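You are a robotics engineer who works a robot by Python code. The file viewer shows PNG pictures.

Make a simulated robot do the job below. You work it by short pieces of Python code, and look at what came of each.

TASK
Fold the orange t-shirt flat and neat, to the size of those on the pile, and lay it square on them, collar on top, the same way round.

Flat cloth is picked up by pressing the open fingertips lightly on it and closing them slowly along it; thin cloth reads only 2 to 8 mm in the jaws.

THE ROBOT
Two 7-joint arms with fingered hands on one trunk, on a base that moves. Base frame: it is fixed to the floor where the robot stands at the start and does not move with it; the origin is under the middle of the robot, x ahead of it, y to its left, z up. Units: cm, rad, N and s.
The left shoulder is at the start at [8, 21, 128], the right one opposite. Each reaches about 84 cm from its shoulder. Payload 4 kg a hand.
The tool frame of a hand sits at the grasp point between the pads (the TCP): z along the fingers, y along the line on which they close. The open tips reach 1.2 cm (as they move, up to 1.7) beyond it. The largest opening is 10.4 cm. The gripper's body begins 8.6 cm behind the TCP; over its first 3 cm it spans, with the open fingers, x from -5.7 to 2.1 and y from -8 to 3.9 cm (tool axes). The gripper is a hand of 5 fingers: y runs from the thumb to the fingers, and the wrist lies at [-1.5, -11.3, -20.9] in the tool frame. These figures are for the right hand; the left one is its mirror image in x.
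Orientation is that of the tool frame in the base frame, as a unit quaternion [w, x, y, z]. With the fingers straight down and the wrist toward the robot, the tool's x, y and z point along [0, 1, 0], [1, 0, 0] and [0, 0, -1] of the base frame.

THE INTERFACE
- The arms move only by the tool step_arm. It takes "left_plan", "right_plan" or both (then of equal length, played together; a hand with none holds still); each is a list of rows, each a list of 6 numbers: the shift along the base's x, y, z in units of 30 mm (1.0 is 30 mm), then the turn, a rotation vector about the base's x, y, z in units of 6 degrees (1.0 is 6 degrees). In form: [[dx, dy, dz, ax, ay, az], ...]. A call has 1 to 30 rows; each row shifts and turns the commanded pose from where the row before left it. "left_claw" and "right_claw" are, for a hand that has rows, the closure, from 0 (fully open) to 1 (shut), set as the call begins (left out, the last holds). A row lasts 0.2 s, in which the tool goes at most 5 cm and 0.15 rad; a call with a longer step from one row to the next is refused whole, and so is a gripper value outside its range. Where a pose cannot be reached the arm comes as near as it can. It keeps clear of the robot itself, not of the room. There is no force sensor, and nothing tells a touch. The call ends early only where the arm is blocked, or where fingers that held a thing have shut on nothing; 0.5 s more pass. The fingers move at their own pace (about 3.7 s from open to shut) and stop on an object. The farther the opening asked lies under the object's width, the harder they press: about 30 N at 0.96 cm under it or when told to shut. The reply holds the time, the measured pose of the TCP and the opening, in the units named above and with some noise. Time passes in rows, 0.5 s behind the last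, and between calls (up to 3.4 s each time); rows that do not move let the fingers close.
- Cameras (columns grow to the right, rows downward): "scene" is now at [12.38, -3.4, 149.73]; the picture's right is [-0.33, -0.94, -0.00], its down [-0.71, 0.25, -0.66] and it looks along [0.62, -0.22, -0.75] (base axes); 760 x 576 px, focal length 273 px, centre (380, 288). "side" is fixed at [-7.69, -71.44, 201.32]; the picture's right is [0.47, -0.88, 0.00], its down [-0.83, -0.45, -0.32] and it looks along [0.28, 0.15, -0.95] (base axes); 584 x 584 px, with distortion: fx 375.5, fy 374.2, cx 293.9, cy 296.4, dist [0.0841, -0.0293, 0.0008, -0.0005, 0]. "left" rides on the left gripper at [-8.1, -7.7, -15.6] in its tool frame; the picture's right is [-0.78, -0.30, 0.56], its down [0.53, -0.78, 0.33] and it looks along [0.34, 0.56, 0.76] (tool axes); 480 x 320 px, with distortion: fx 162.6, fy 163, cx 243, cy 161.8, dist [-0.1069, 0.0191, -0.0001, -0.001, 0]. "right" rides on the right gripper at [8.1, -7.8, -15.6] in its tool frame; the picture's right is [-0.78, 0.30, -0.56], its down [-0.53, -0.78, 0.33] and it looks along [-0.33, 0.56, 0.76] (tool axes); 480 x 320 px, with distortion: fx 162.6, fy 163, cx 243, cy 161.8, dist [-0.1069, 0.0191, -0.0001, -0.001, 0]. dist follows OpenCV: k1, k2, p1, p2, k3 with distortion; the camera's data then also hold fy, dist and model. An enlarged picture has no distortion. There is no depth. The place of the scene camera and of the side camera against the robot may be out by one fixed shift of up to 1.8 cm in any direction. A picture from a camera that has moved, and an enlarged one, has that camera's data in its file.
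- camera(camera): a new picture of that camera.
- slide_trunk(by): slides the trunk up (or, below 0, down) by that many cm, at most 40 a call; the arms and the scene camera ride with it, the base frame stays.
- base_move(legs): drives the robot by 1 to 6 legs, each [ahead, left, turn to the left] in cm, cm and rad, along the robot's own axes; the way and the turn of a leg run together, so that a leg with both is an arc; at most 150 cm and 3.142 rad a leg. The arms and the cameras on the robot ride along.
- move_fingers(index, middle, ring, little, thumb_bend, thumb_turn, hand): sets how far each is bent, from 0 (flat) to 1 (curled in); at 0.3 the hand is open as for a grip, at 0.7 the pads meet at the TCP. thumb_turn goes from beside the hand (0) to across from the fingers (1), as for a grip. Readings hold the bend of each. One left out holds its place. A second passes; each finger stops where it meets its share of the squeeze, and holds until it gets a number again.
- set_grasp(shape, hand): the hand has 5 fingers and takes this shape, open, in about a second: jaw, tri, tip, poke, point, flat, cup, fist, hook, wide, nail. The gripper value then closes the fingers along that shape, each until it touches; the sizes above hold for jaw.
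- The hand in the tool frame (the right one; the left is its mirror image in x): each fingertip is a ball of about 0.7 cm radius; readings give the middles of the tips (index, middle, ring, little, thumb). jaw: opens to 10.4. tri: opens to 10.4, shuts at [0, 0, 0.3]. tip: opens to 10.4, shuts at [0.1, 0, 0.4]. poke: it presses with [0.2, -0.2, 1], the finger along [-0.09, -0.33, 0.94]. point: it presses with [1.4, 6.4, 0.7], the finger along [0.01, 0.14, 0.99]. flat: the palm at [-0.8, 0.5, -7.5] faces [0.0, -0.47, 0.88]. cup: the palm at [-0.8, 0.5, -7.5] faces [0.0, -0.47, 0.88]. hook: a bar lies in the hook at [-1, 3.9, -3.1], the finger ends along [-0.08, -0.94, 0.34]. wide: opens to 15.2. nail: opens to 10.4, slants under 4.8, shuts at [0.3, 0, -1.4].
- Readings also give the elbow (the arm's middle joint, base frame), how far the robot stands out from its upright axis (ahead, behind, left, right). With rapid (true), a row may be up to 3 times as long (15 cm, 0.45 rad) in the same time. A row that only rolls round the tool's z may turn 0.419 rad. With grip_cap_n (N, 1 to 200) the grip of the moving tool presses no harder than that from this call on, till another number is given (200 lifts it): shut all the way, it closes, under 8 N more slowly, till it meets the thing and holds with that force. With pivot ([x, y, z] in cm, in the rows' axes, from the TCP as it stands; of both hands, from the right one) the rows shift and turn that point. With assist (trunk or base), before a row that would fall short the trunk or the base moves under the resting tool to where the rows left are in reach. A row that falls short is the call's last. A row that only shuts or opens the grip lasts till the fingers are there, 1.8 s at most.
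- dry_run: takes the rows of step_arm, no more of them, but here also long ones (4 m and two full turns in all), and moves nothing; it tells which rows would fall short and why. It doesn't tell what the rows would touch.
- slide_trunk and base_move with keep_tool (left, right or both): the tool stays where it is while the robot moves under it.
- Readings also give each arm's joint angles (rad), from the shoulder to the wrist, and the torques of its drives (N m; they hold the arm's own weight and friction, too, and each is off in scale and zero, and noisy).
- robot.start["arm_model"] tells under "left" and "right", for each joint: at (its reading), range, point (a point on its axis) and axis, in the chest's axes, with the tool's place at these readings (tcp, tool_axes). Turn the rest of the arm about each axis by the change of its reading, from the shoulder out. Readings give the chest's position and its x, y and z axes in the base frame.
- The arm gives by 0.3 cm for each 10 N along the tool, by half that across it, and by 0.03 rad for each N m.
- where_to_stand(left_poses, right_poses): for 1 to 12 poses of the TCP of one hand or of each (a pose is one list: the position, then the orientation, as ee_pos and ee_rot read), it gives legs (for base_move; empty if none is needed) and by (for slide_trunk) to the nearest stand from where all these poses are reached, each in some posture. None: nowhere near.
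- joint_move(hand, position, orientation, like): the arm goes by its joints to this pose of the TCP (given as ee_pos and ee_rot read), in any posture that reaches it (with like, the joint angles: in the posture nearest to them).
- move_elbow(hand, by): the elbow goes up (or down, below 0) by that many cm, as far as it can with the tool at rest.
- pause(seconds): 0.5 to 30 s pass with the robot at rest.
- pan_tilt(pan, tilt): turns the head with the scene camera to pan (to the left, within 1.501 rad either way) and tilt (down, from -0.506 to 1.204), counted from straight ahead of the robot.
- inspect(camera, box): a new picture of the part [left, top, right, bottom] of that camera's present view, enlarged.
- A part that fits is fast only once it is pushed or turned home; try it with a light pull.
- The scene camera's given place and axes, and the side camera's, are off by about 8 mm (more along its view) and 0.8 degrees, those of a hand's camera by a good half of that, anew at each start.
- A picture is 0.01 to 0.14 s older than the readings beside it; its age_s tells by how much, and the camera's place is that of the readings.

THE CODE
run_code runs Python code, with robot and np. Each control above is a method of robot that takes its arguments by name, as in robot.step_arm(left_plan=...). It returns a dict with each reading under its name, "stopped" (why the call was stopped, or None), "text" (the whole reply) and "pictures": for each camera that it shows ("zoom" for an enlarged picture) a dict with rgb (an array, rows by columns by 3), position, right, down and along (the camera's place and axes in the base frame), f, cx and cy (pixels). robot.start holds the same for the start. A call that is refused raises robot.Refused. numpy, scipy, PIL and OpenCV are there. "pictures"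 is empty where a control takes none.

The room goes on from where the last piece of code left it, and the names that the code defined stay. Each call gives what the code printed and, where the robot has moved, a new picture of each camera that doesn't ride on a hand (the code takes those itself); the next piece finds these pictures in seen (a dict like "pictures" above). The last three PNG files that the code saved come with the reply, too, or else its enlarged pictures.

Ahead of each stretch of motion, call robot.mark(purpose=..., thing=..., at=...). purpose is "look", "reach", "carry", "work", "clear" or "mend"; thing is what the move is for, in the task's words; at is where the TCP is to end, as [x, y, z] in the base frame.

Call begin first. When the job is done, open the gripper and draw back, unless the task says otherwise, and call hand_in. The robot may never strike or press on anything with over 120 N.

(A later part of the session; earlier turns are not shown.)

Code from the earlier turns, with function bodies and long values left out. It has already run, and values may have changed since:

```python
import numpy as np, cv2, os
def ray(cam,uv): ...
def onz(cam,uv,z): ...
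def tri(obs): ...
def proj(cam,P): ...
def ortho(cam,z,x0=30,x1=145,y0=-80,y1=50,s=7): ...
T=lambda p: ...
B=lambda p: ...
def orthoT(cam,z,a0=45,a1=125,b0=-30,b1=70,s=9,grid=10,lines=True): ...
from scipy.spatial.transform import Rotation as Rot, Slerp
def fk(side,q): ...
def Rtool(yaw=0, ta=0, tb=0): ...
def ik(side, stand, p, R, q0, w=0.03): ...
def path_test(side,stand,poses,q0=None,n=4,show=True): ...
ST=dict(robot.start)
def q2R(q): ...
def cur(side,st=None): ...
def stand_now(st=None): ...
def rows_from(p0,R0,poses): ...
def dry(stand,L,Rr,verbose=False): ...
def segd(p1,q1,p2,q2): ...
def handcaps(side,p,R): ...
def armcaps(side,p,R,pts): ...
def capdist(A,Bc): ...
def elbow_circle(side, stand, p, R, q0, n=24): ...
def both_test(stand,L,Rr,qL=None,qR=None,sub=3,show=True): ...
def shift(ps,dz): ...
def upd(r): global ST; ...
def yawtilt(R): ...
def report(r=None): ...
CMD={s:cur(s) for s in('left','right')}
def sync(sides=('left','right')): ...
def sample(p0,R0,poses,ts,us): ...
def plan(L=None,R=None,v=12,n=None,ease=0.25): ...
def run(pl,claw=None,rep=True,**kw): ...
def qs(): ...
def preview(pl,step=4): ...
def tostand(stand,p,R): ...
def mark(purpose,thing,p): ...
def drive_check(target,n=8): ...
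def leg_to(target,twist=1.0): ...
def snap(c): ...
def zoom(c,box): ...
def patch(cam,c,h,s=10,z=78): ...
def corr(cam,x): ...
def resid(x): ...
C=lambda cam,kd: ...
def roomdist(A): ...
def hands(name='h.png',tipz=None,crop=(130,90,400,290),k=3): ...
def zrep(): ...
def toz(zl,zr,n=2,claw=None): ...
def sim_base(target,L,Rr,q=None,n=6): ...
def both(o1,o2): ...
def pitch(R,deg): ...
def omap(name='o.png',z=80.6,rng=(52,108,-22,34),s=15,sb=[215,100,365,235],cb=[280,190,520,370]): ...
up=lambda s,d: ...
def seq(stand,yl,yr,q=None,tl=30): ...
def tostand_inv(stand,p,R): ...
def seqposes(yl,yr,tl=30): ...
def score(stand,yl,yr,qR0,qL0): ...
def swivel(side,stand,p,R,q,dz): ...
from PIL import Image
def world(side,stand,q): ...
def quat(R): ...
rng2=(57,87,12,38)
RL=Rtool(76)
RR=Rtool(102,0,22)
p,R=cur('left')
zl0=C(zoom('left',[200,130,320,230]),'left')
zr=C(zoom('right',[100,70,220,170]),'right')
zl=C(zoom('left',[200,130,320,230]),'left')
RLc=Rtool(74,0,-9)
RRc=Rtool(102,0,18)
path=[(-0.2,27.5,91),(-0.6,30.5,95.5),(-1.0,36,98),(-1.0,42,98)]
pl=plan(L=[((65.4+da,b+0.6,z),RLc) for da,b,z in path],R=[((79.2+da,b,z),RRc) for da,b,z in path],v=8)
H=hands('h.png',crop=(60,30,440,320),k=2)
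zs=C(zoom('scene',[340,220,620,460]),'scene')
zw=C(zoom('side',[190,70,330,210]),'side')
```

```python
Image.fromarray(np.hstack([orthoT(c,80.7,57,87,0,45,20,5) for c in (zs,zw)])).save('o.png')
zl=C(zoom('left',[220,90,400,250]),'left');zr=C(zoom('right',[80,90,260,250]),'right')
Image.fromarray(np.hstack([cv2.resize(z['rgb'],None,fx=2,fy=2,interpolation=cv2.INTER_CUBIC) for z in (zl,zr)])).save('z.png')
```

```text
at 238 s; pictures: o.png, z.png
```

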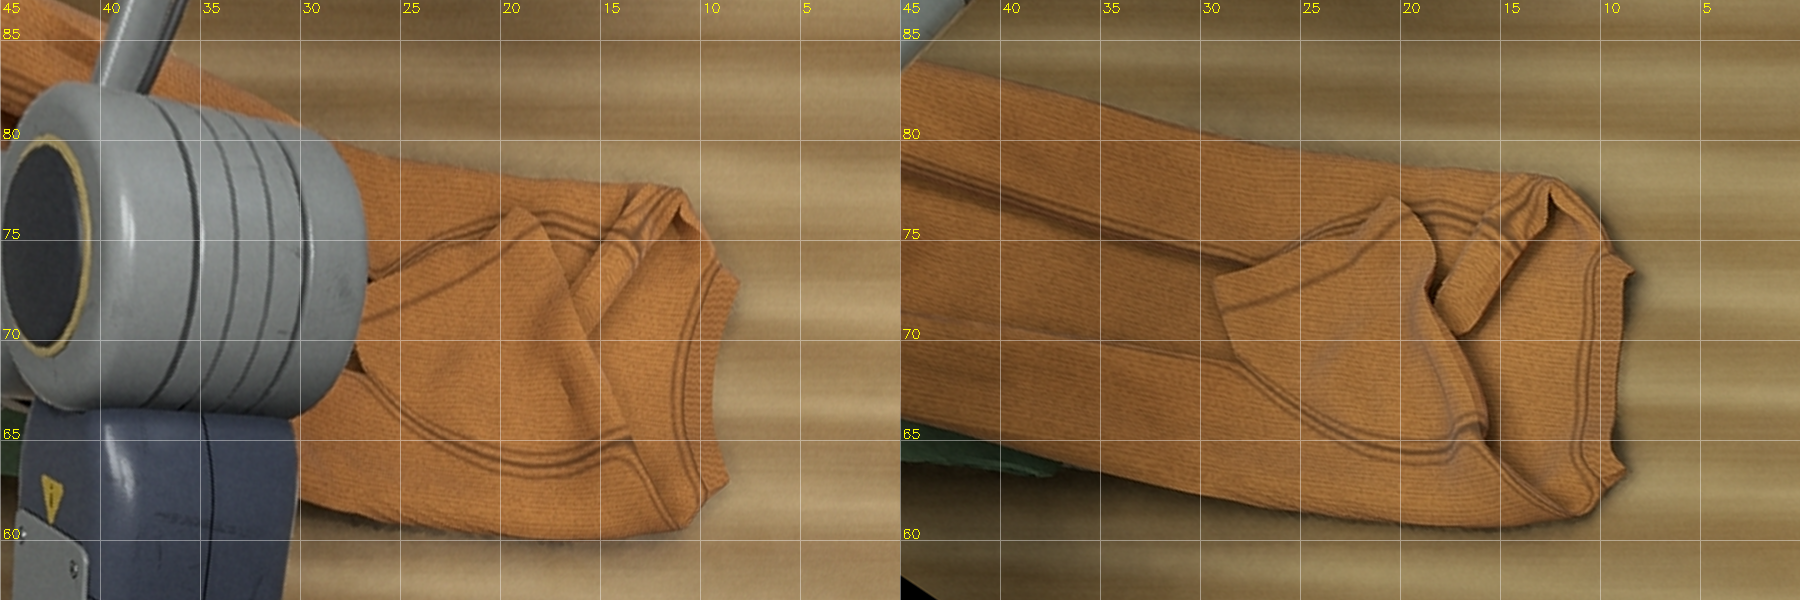

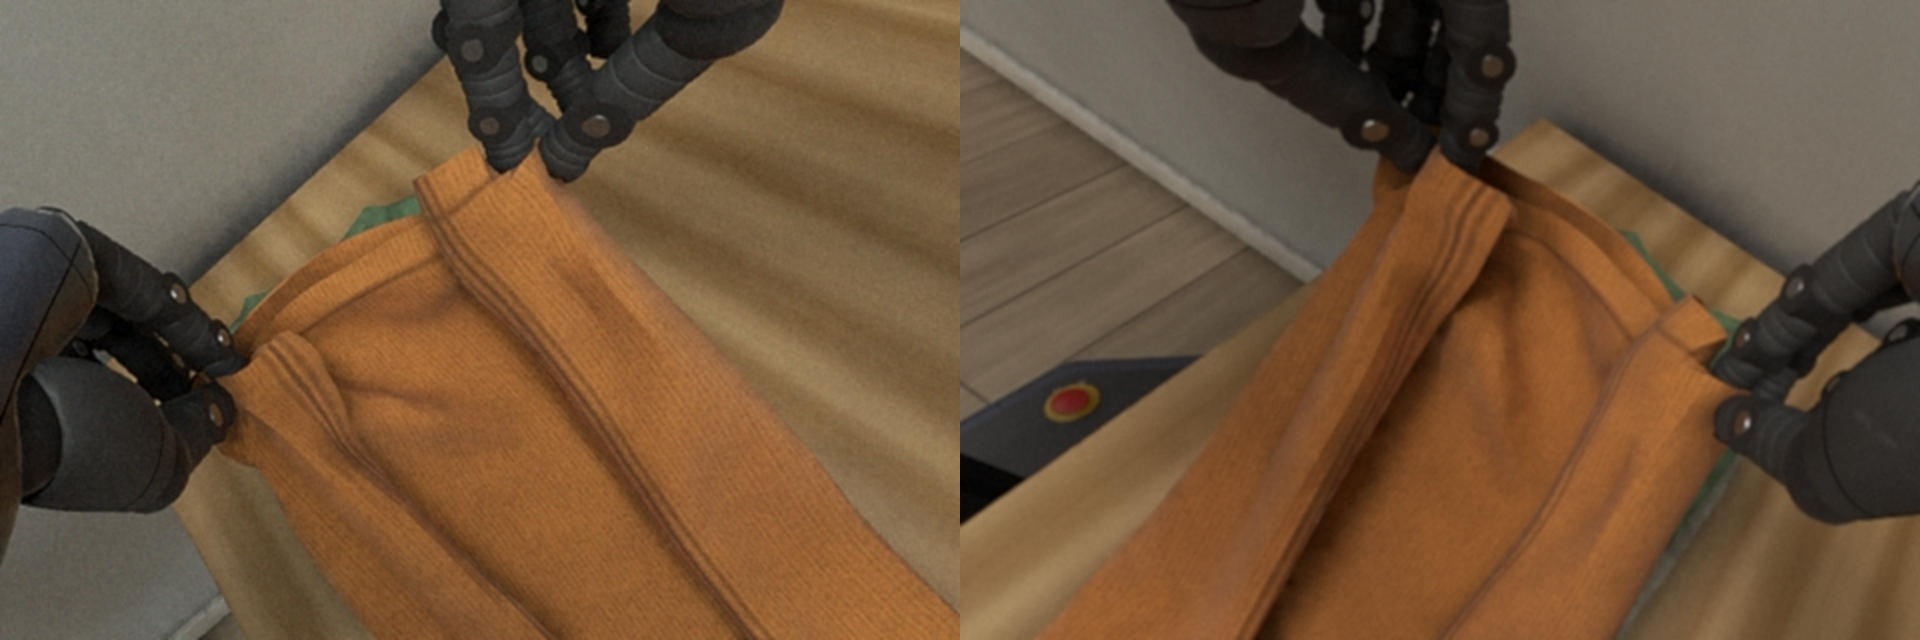

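```python
path=[(-0.7,45.3,96),(-0.2,48.2,92),(0.1,49.6,88.3)]
pl=plan(L=[((65.3+da,b+0.9,z),RLc) for da,b,z in path],R=[((79.4+da,b,z),RRc) for da,b,z in path],v=7)
run(pl)
H=hands('h.png',crop=(60,30,440,320),k=2)
Image.fromarray(np.vstack([np.hstack([orthoT(H[c],z,57,87,30,60,18,5) for c in H]) for z in (84.3,86.5)])).save('o.png')
zs=C(zoom('scene',[340,220,560,430]),'scene');Image.fromarray(zs['rgb']).save('z2.png')
```

```text
left [65.32 50.54 88.3 ] yaw/tilt 74.3 8.9 gap 0.0 elbow [ 28.  39. 101.] q [-1.18  0.22  0.48  1.54 -0.73 -1.4   1.32] room 6 fing-wall
right [79.53 49.76 88.28] yaw/tilt 101.5 18.1 gap 0.0 elbow [ 77.  12. 115.] q [ 0.56  1.01 -1.49  0.87  1.88 -1.   -0.96] room 7 fing-wall
stand [ 31.9  20.9  41.5 131. ] self 4 cam-cam t 240.5
at 242 s; pictures: scene, side, h.png, o.png, z2.png
```

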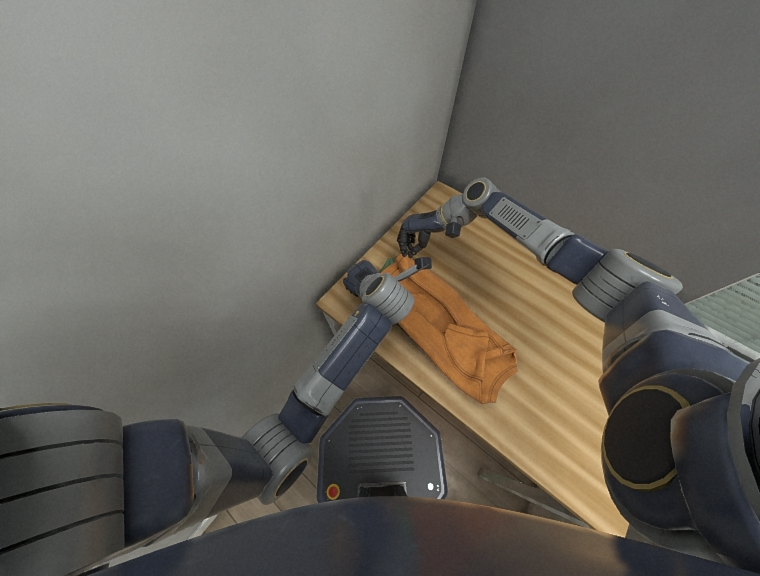

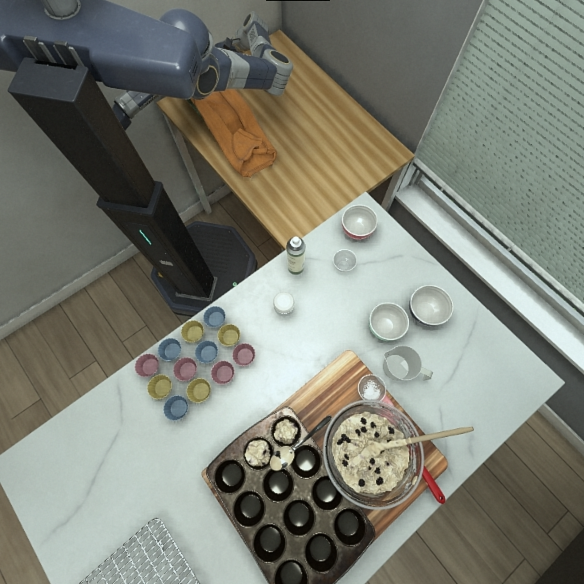

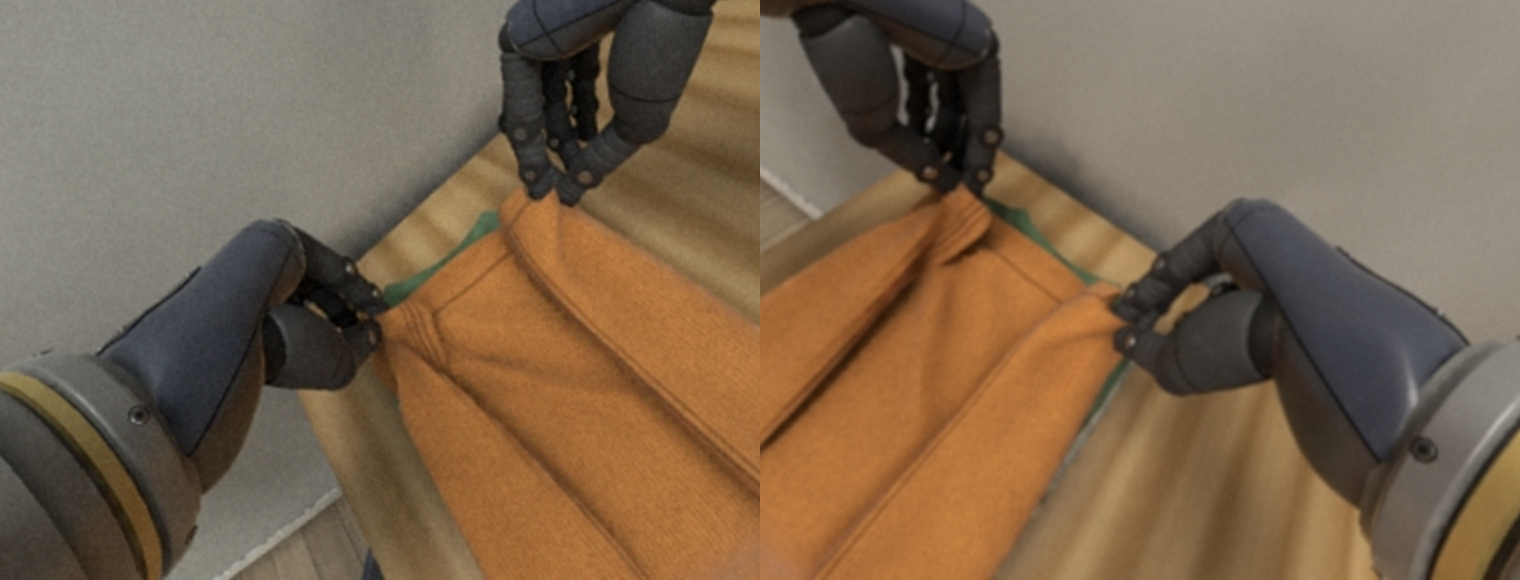

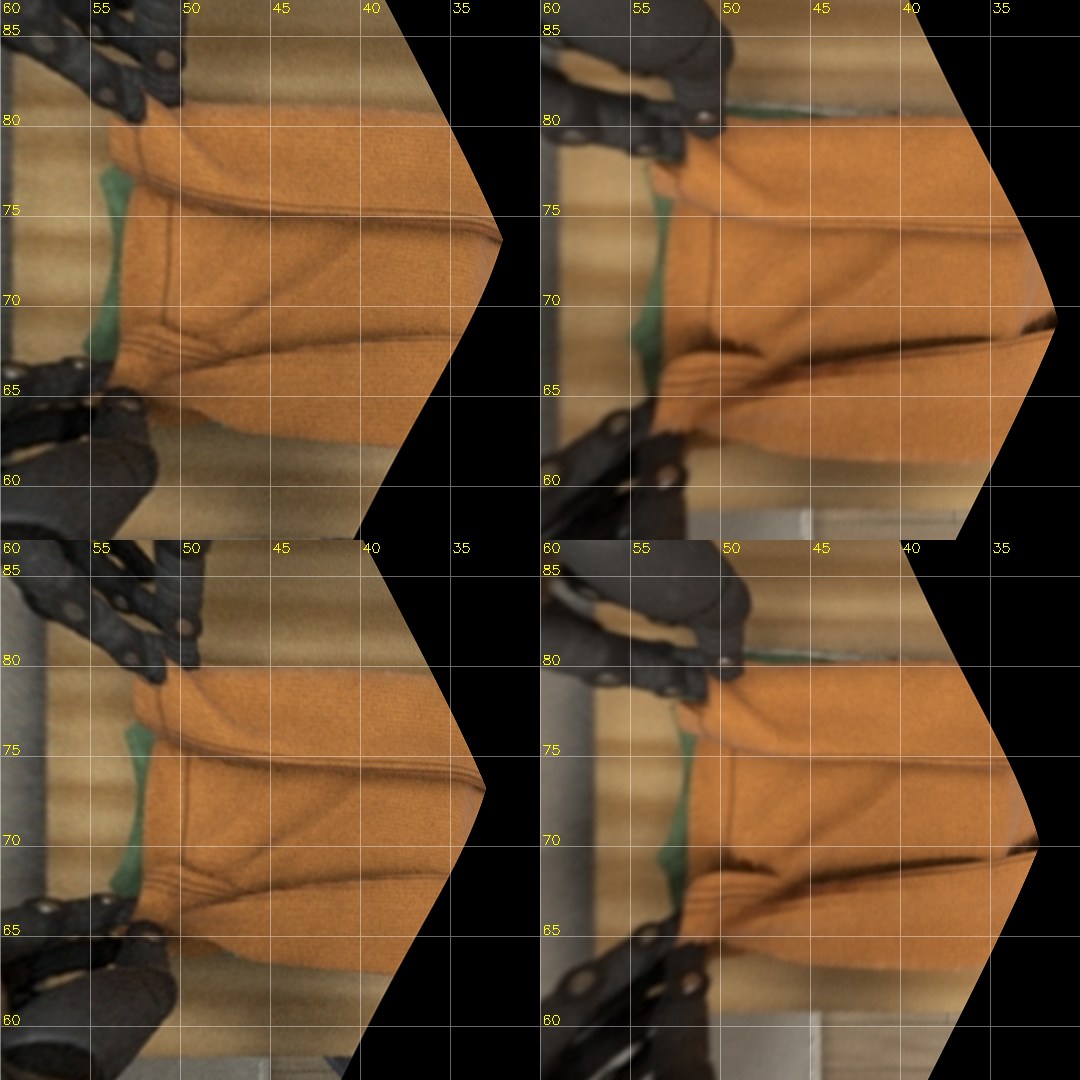

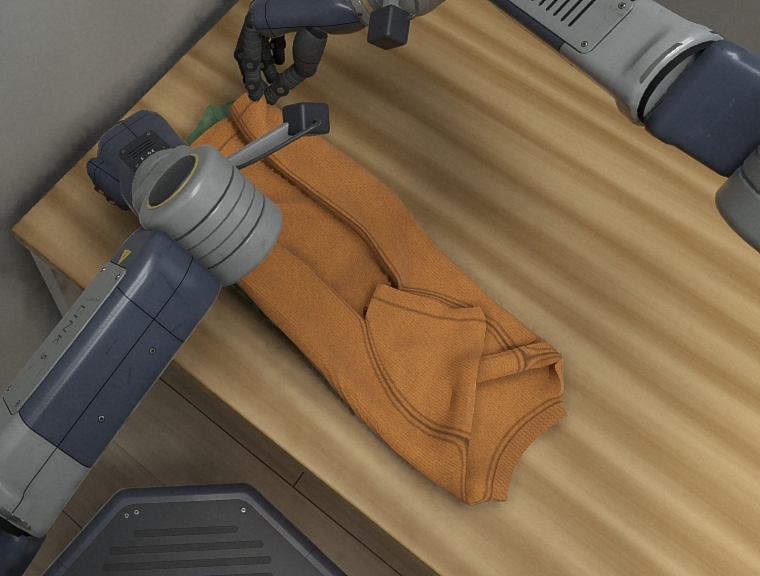

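```python
run(plan(L=[((65.3,50.4,85.8),RLc)],R=[((79.7,49.3,85.9),RRc)],v=4),rep=False);zrep()
mark('clear','hem of the orange t-shirt',(65.3,50.4,90))
run({s:[CMD[s]]*4 for s in('left','right')},claw=0.79,rep=False)
run(plan(L=[((65.2,50.4,90),RLc)],R=[((79.8,49.3,90),RRc)],v=7))
H=hands('h.png',crop=(60,30,440,320),k=2)
Image.fromarray(np.hstack([orthoT(H[c],84.2,57,87,30,60,24,5) for c in H])).save('o.png')
zs=C(zoom('scene',[340,220,560,430]),'scene');Image.fromarray(zs['rgb']).save('z2.png')
```

```text
left cmd [65.3 50.4 85.8] meas [65.22 50.46 85.88] dz 0.08 gap 0.0 tq [-0.59, 5.79, -0.65, 4.89, -0.55, 0.2, 0.0] tipz [0.53, 0.34, 0.13, -1.16, -0.1]
right cmd [79.7 49.3 85.9] meas [79.72 49.46 85.94] dz 0.04 gap 0.0 tq [-0.57, 17.86, 4.23, 3.47, 0.45, 0.06, 0.0] tipz [0.34, 0.34, -0.02, -1.2, 0.22]
left [65.14 50.44 89.98] yaw/tilt 74.2 8.8 gap 2.34 elbow [ 28.  39. 101.] q [-1.18  0.23  0.46  1.59 -0.73 -1.45  1.29] room 7 fing-wall
right [79.81 49.43 89.97] yaw/tilt 101.5 18.1 gap 2.31 elbow [ 78.  12. 116.] q [ 0.59  1.04 -1.5   0.92  1.88 -1.01 -0.92] room 8 fing-wall
stand [ 31.9  20.9  41.5 131. ] self 5 cam-cam t 250.1
at 250 s; pictures: scene, side, h.png, o.png, z2.png
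```

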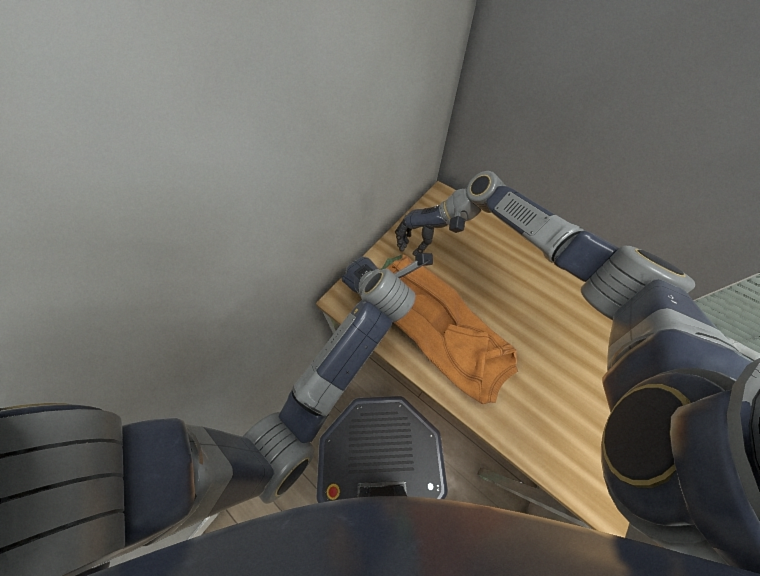

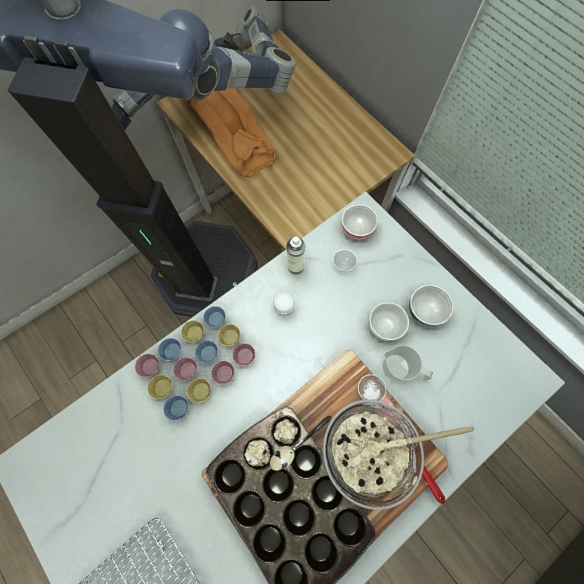

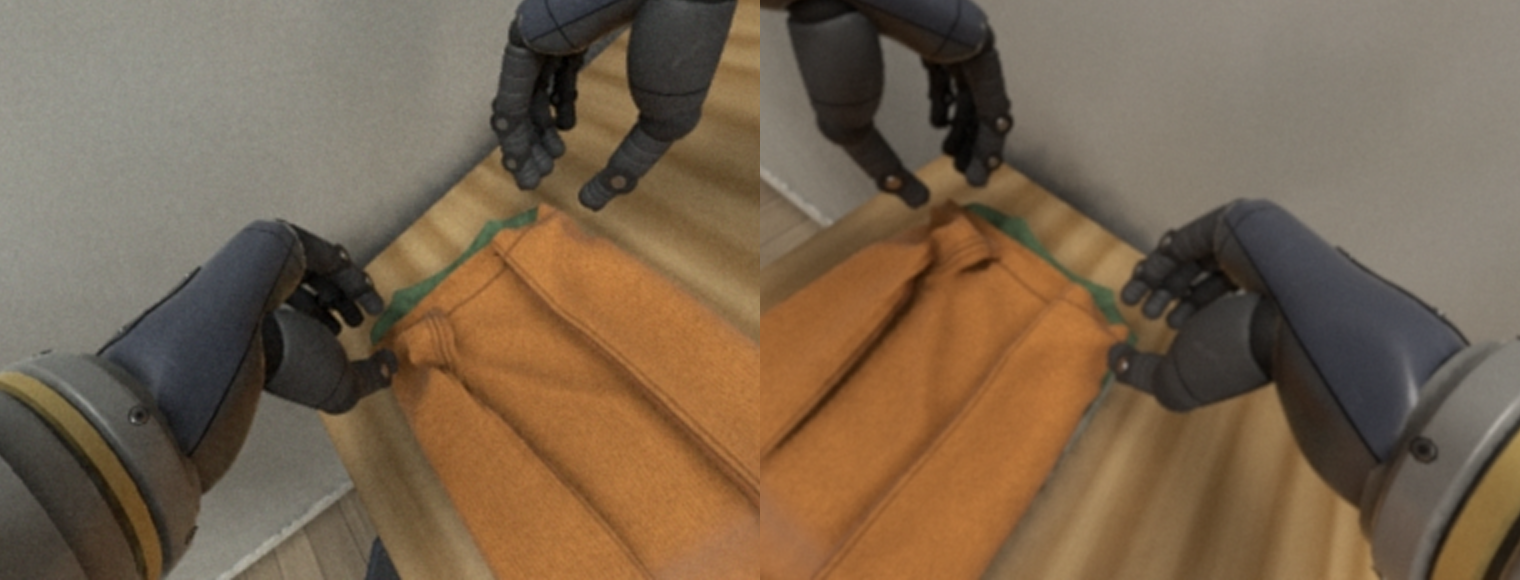

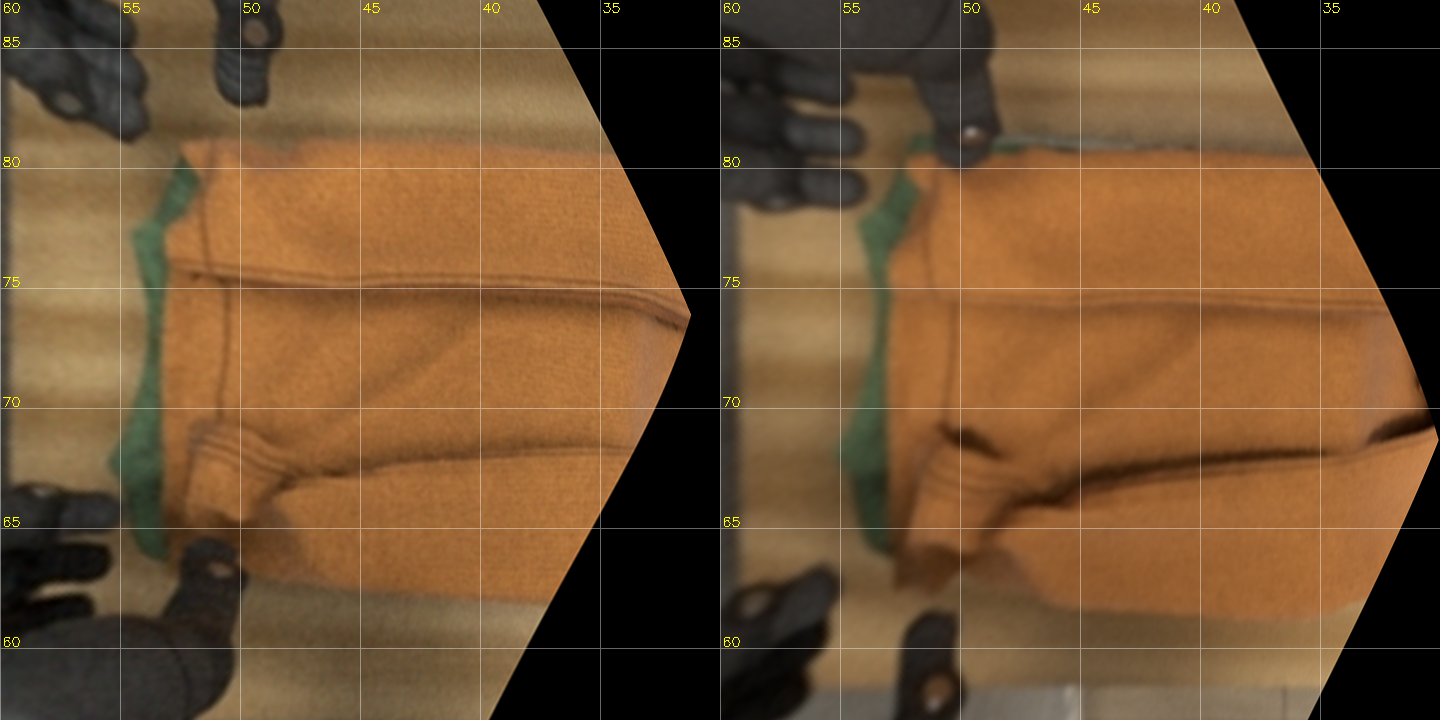

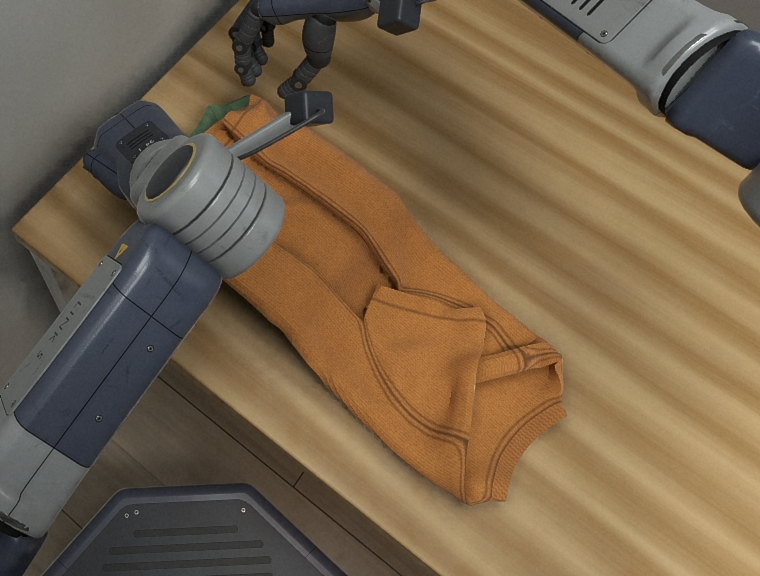

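```python
zl=C(zoom('left',[235,160,325,230]),'left');zr=C(zoom('right',[125,115,215,185]),'right')
Image.fromarray(np.hstack([cv2.resize(z['rgb'],None,fx=2,fy=2,interpolation=cv2.INTER_CUBIC) for z in (zl,zr)])).save('z.png')
zw=C(zoom('side',[185,80,285,180]),'side');Image.fromarray(zw['rgb']).save('z3.png')
Image.fromarray(np.hstack([orthoT(c,80.7,57,87,3,40,22,5) for c in (zs,zw)])).save('o.png')
print(T(zl['position']),T(zr['position']))
```

```text
[ 68.81940993  40.85667882 107.24958874] [ 78.31877545  40.19686392 106.32295724]
at 250 s; pictures: z.png, z3.png, o.png
```

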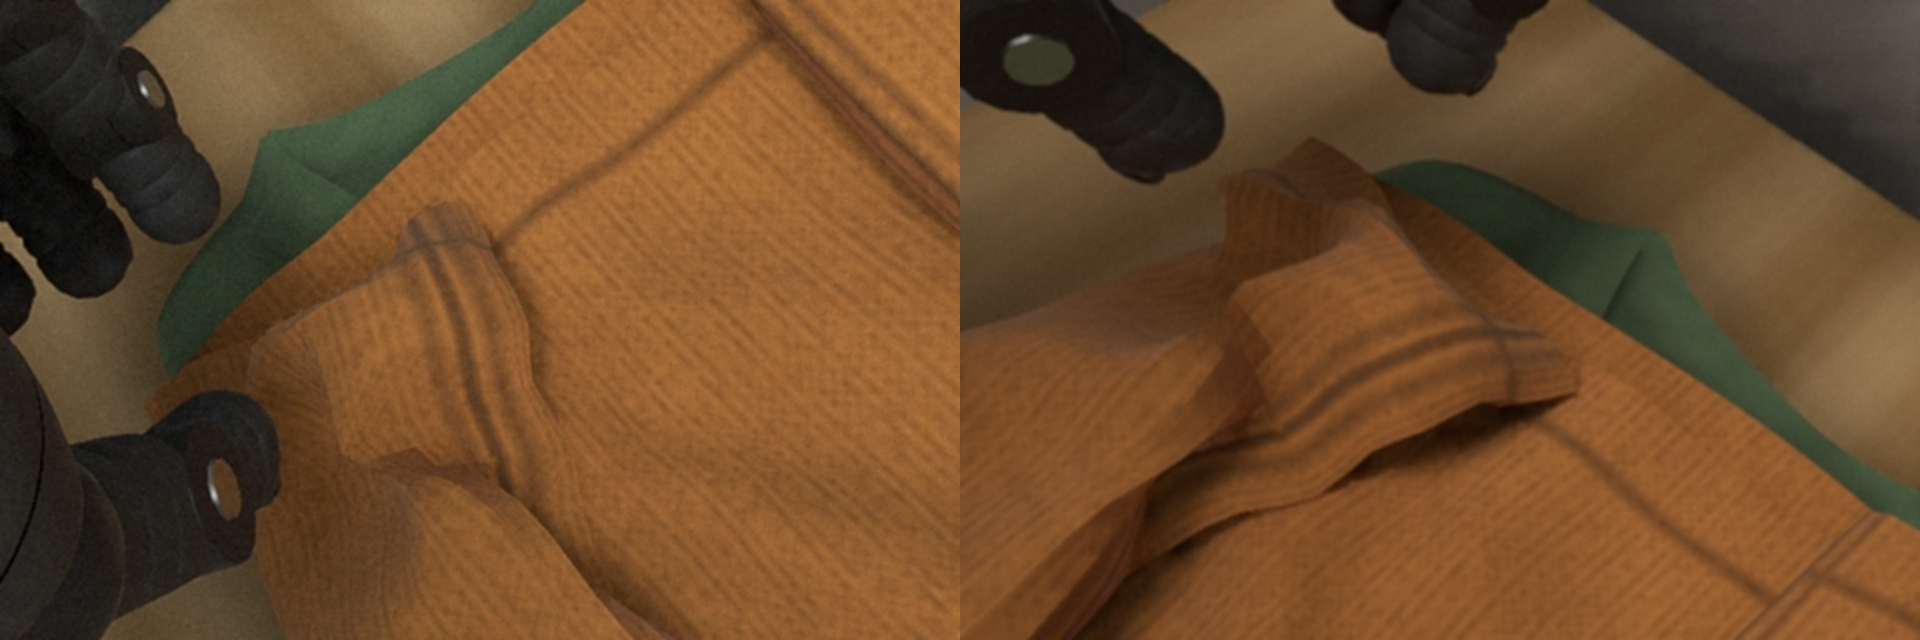

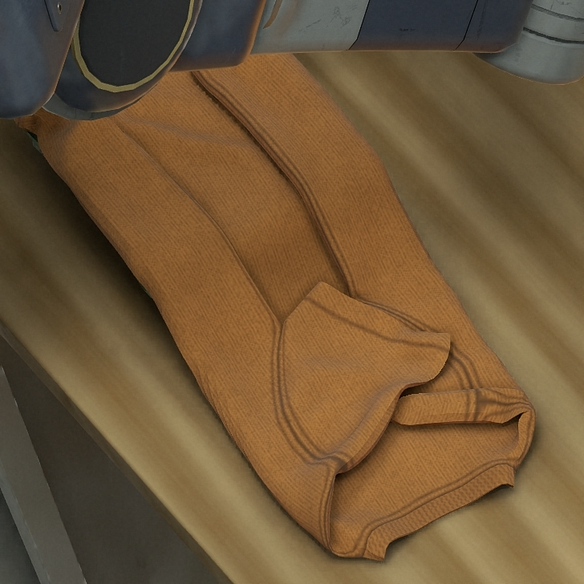

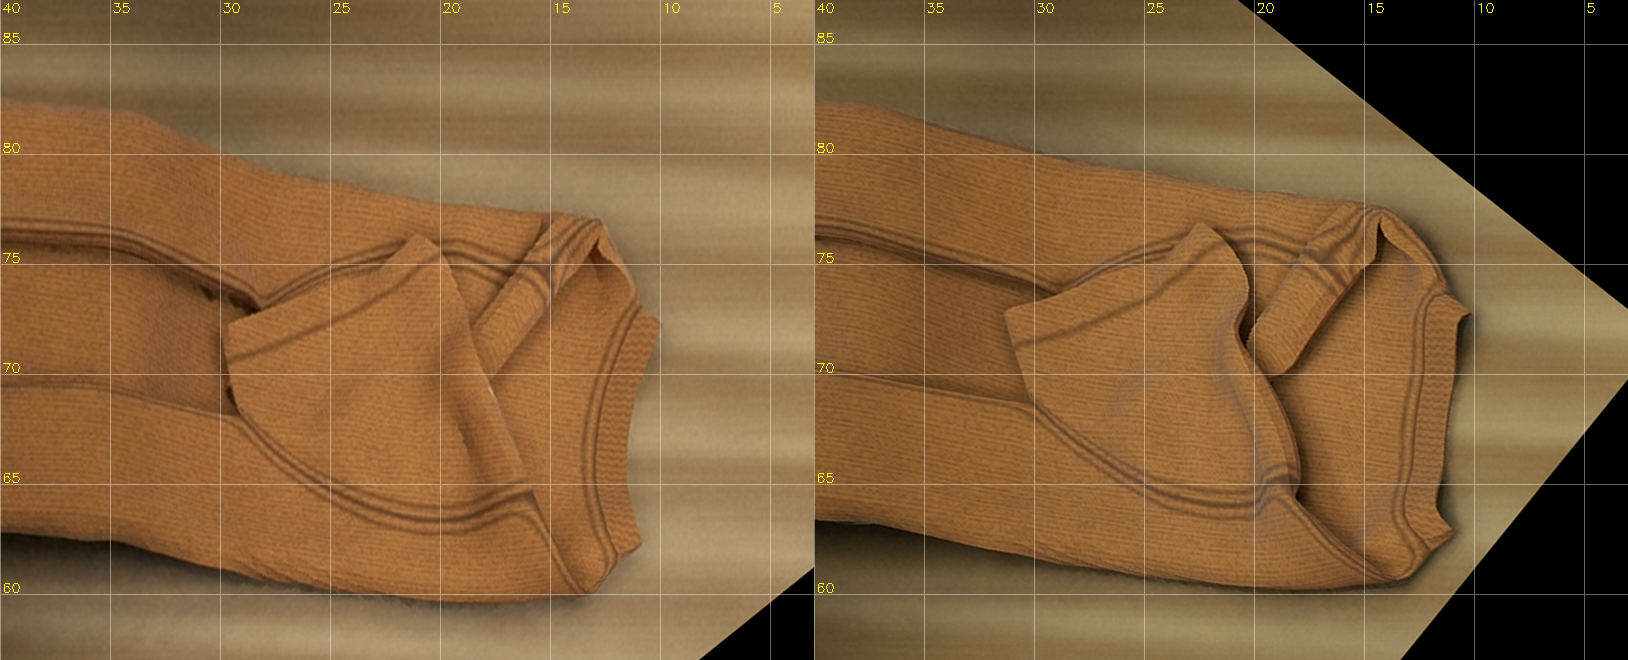

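```python
def t2(u,v): 
    p,res=tri([(zl,(u[0]/2,u[1]/2)),(zr,((v[0]-960)/2,v[1]/2))]);return T(p).round(1),np.round(res,2)
for n,u,v in (('hump',(265,340),(1365,200)),('crumple',(412,452),(1268,345)),('crumple2',(343,455),(1238,285)),('flap corner',(462,203),(1578,392)),('stitch',(495,248),(1545,425)),('green tip',(266,133),(1660,235)),('corner',(147,405),(1313,138)),('far flap',(768,37),(1795,575))):
    print(n,*t2(u,v))
for n,u,v in (('near tip',(506,500),(383,560)),('far tip',(567,416),(514,488)),('near sh',(470,503),(335,555)),('far sh',(562,357),(531,406)),('near armseam',(468,441),(336,465)),('sleeve corner',(485,309),(449,334)),('sleeve corner2',(378,285),(322,282)),('far flap pt',(548,364),(517,420))):
    p,res=tri([(zs,u),(zw,v)]);print(n,T(p).round(1),np.round(res,2))
```

```text
hump [65.8 50.9 87. ] [0.1 0.1]
crumple [66.5 48.2 86.4] [0.11 0.11]
crumple2 [65.7 48.6 86.9] [0.18 0.18]
flap corner [69.6 51.4 84.7] [0.17 0.17]
stitch [69.5 50.7 84.3] [0.11 0.11]
green tip [67.7 56.  83.3] [0.14 0.14]
corner [63.3 52.1 85.5] [0.12 0.12]
far flap [74.7 49.9 85.9] [0.15 0.15]
near tip [62.6 10.8 80.8] [0.21 0.21]
far tip [72.4  9.9 80.8] [0.24 0.24]
near sh [60.4 13.1 80.8] [0.21 0.21]
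far sh [76.3 13.1 82.5] [0.33 0.33]
near armseam [63.6 16.4 83.9] [0.05 0.05]
sleeve corner [75.7 20.8 82.8] [0.2 0.2]
sleeve corner2 [71.8 29.9 82.1] [0.35 0.35]
far flap pt [75.5 13.5 81.4] [0.32 0.32]
at 250 s; pictures: none, as the robot has not moved
```

```python
q=both_test(stand_now(),
 [((65.2,50.4,90),RLc),((65.2,50.4,90),RLc),((65.2,50.4,90),RLc),((67.3,49,88.5),Rtool(76)),((67.3,49,85.3),Rtool(76)),((66,48,92),Rtool(70)),((62,30,92),Rtool(60)),((61,17,88),Rtool(52)),((62.2,13.6,81.2),Rtool(64))],
 [((79.8,49.4,90),RRc),((80,38,92),RRc),((78.5,25,90),Rtool(104,0,9)),((75.8,14.3,85),Rtool(106)),((75.8,14.3,85),Rtool(106)),((75.8,14.3,85),Rtool(106)),((75.8,14.3,85),Rtool(106)),((75.8,14.3,81.2),Rtool(106)),((75.8,14.5,84),Rtool(106,0,16))],*qs())
print()
def Rf(yaw,lean,tilt): return Rot.from_euler('x',-tilt,degrees=True).as_matrix()@Rtool(yaw,0,lean)
pth=[(0,14.5,85,0),(0.6,20,93,4),(1.6,28,100,9),(2.2,35,102,14),(2.8,44,96,21),(3.3,51,87,24),(3.3,54.5,87,12)]
both_test(stand_now(),[((62.2+da,b,z),Rf(64,-5,t)) for da,b,z,t in pth],[((75.8+da,b,z),Rf(106,10,t)) for da,b,z,t in pth],*q)
```

```text
L [65. 50. 90.] e0.0 elb [ 29.  39. 102.] 7 fing-wall | R [80. 49. 90.] e0.0 elb [ 77.  12. 116.] 8 fing-wall | self 5 cam-cam q6 -1.4 -1.0
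L [65. 50. 90.] e0.0 elb [ 29.  39. 102.] 7 fing-wall | R [80. 38. 92.] e0.0 elb [ 76.   1. 116.] 19 fing-wall | self 10 cam-cam q6 -1.4 -1.1
L [65. 50. 90.] e0.0 elb [ 29.  39. 102.] 7 fing-wall | R [78. 25. 90.] e0.0 elb [ 68.  -9. 116.] 22 upper-can | self 15 cam-palm q6 -1.4 -1.1
L [67. 49. 88.] e0.0 elb [ 34.  37. 103.] 8 fing-wall | R [76. 14. 85.] e0.0 elb [ 63. -15. 121.] 17 upper-can | self 20 cam-fing q6 -1.5 -0.8
L [67. 49. 85.] e0.0 elb [ 33.  37. 103.] 8 fing-wall | R [76. 14. 85.] e0.0 elb [ 63. -15. 121.] 17 upper-can | self 18 cam-fing q6 -1.4 -0.8
L [66. 48. 92.] e0.0 elb [ 32.  37. 103.] 9 fing-wall | R [76. 14. 85.] e0.0 elb [ 63. -15. 121.] 17 upper-can | self 21 cam-palm q6 -1.6 -0.8
L [62. 30. 92.] e0.0 elb [ 30.  35. 103.] 17 upper-wall | R [76. 14. 85.] e0.0 elb [ 63. -15. 121.] 17 upper-can | self 11 cam-cam q6 -1.8 -0.8
L [61. 17. 88.] e0.0 elb [ 32.  30. 105.] 17 upper-wall | R [76. 14. 81.] e0.0 elb [ 63. -14. 119.] 16 upper-can | self 4 cam-cam q6 -1.7 -0.8
L [62. 14. 81.] e0.0 elb [ 36.  25. 109.] 17 upper-wall | R [76. 14. 84.] e0.0 elb [ 67. -12. 119.] 20 upper-can | self 4 cam-cam q6 -1.5 -1.1

L [62. 14. 85.] e0.0 elb [ 34.  27. 107.] 17 upper-wall | R [76. 14. 85.] e0.0 elb [ 65. -14. 120.] 18 upper-can | self 3 cam-cam q6 -1.7 -1.0
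L [63. 20. 93.] e0.0 elb [ 32.  30. 105.] 17 upper-wall | R [76. 20. 93.] e0.0 elb [ 70. -13. 126.] 25 upper-can | self 3 cam-cam q6 -1.8 -1.0
L [ 64.  28. 100.] e0.0 elb [ 33.  32. 104.] 17 upper-wall | R [ 77.  28. 100.] e0.0 elb [ 76.  -6. 130.] 28 fing-wall | self 3 cam-cam q6 -1.9 -1.0
L [ 64.  35. 102.] e0.0 elb [ 34.  34. 104.] 17 upper-wall | R [ 78.  35. 102.] e0.0 elb [ 80.   1. 132.] 21 fing-wall | self 3 cam-cam q6 -1.9 -1.0
L [65. 44. 96.] e0.0 elb [ 32.  37. 102.] 11 fing-wall | R [79. 44. 96.] e0.0 elb [ 81.  14. 129.] 11 fing-wall | self 3 cam-cam q6 -1.7 -1.1
L [66. 51. 87.] e0.0 elb [ 31.  39. 102.] 4 fing-wall | R [79. 51. 87.] e0.0 elb [ 77.  24. 122.] 4 fing-wall | self 3 cam-cam q6 -1.4 -1.1
L [66. 54. 87.] e0.0 elb [ 30.  39. 102.] 1 fing-wall | R [79. 54. 87.] e0.0 elb [ 77.  23. 121.] 2 fing-wall | self 3 cam-cam q6 -1.3 -1.0
at 250 s; pictures: none, as the robot has not moved
```

```python
mark('mend','hem of the orange t-shirt',(67,48.9,85.4))
pl=plan(L=[((65.4,50.3,90),RLc),((66,49.8,89.6),Rtool(75,0,-5)),((66.9,49,88.6),Rtool(76)),((67,48.9,86.6),Rtool(76))],
        R=[((80,40,92),RRc),((79,28,91),Rtool(104,0,10)),((76.5,16.5,88),Rtool(106,0,2)),((75.8,14.4,86),Rtool(106))],v=16)
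run(pl,claw={'left':None,'right':0.745},rep=False)
run(plan(L=[((67,48.9,85.35),Rtool(76))],v=3));zrep()
zl=C(zoom('left',[220,140,340,230]),'left');Image.fromarray(cv2.resize(zl['rgb'],None,fx=2,fy=2,interpolation=cv2.INTER_CUBIC)).save('z.png')
```

```text
left [66.94 49.02 85.73] yaw/tilt 76.1 0.4 gap 2.21 elbow [ 33.  37. 103.] q [-1.16  0.4   0.49  1.28 -0.81 -1.46  1.31] room 8 fing-wall
right [75.72 14.44 85.98] yaw/tilt 106.0 0.1 gap 2.74 elbow [ 62. -16. 120.] q [ 1.86  1.18 -2.16  1.66  1.81 -0.89 -1.52] room 15 upper-can
stand [ 31.9  20.9  41.5 131. ] self 18 cam-fing t 254.7
left cmd [67.   48.9  85.35] meas [66.94 49.02 85.73] dz 0.38 gap 2.21 tq [-0.77, 5.99, -0.54, 2.55, 0.38, 0.03, -0.01] tipz [0.45, 0.31, 0.0, -1.2, 0.36]
right cmd [75.8 14.4 86. ] meas [75.72 14.44 85.98] dz -0.02 gap 2.74 tq [-0.48, 11.83, 4.76, 3.83, 0.51, 0.07, 0.07] tipz [0.37, 0.32, -0.04, -1.22, 0.29]
at 255 s; pictures: scene, side, z.png
```

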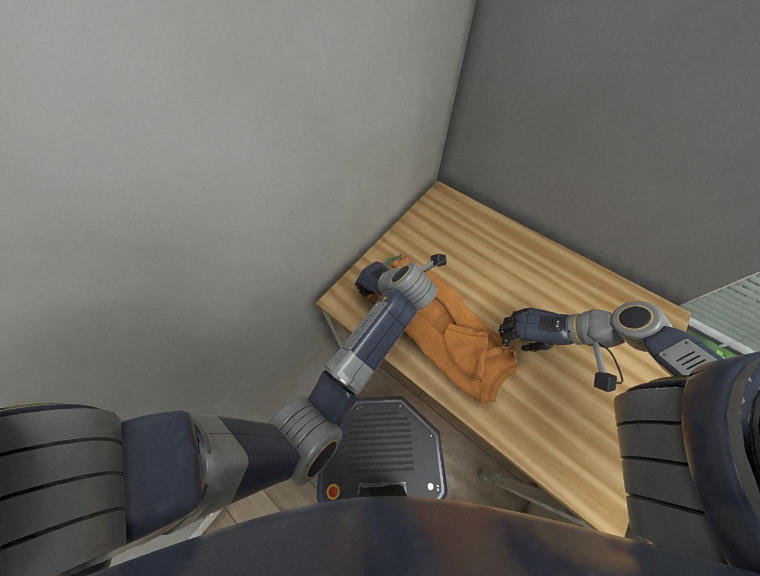

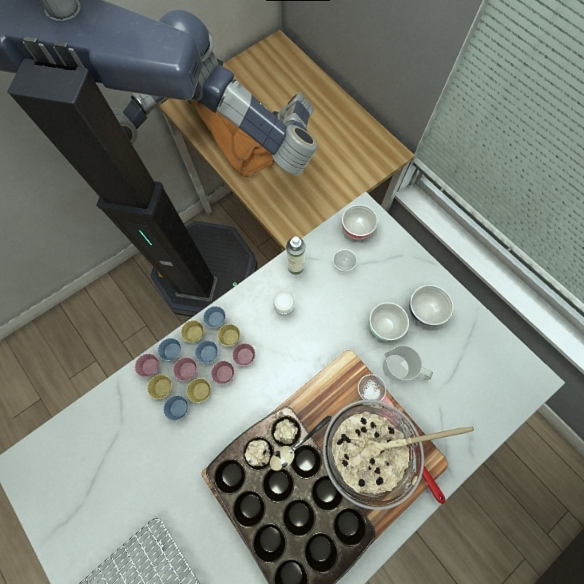

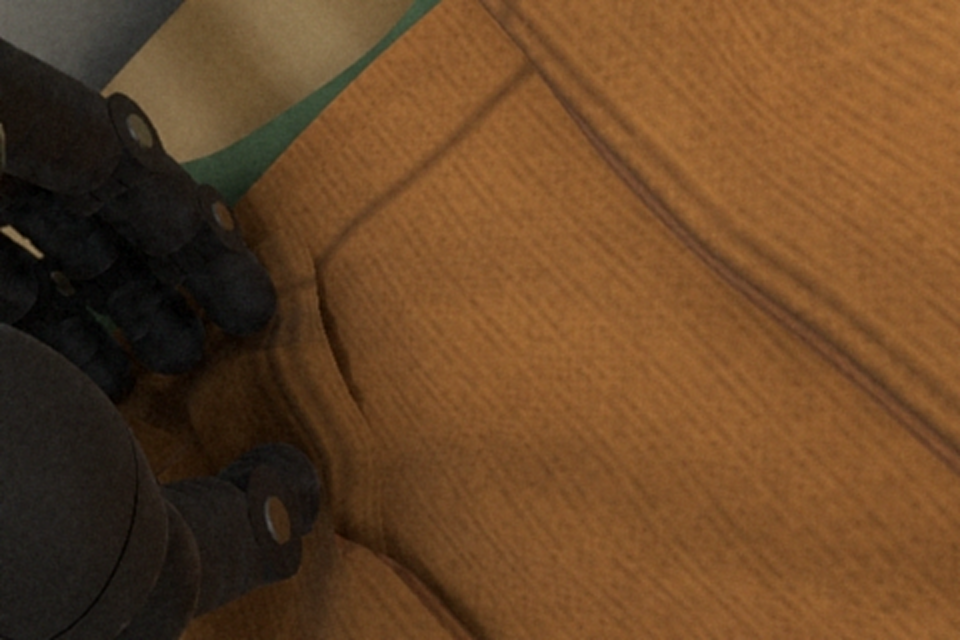

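```python
RL=Rtool(76)
run(plan(L=[((67.05,49.1,85.62),RL),((67.2,49.7,85.62),RL)],n=4,ease=0),claw=0.635,rep=False);zrep()
run(plan(L=[((67.2,49.7,90),RL)],v=8))
zl=C(zoom('left',[220,140,340,230]),'left');Image.fromarray(cv2.resize(zl['rgb'],None,fx=2,fy=2,interpolation=cv2.INTER_CUBIC)).save('z.png')
H=hands('h.png',80.8,crop=(100,60,400,320))
zs=C(zoom('scene',[340,220,560,430]),'scene');Image.fromarray(zs['rgb']).save('z2.png')
```

```text
left cmd [67.2  49.7  85.62] meas [67.16 49.76 85.58] dz -0.04 gap 2.84 tq [-0.41, 7.56, -1.12, 5.46, -0.94, 0.13, 0.05] tipz [0.18, 0.23, 0.05, -1.22, -0.46]
right cmd [75.8 14.4 86. ] meas [75.79 14.48 85.97] dz -0.03 gap 2.74 tq [-0.16, 12.57, 4.67, 4.22, 0.47, 0.11, 0.07] tipz [0.37, 0.32, -0.04, -1.22, 0.29]
left [67.13 49.72 90.  ] yaw/tilt 76.0 0.1 gap 3.7 elbow [ 34.  37. 103.] q [-1.13  0.43  0.48  1.39 -0.81 -1.55  1.2 ] room 7 fing-wall
right [75.77 14.47 85.98] yaw/tilt 106.0 0.2 gap 2.74 elbow [ 62. -16. 120.] q [ 1.86  1.18 -2.16  1.66  1.81 -0.89 -1.52] room 15 upper-can
stand [ 31.9  20.9  41.5 131. ] self 21 cam-fing t 257.3
at 257 s; pictures: scene, side, z.png, h.png, z2.png
```

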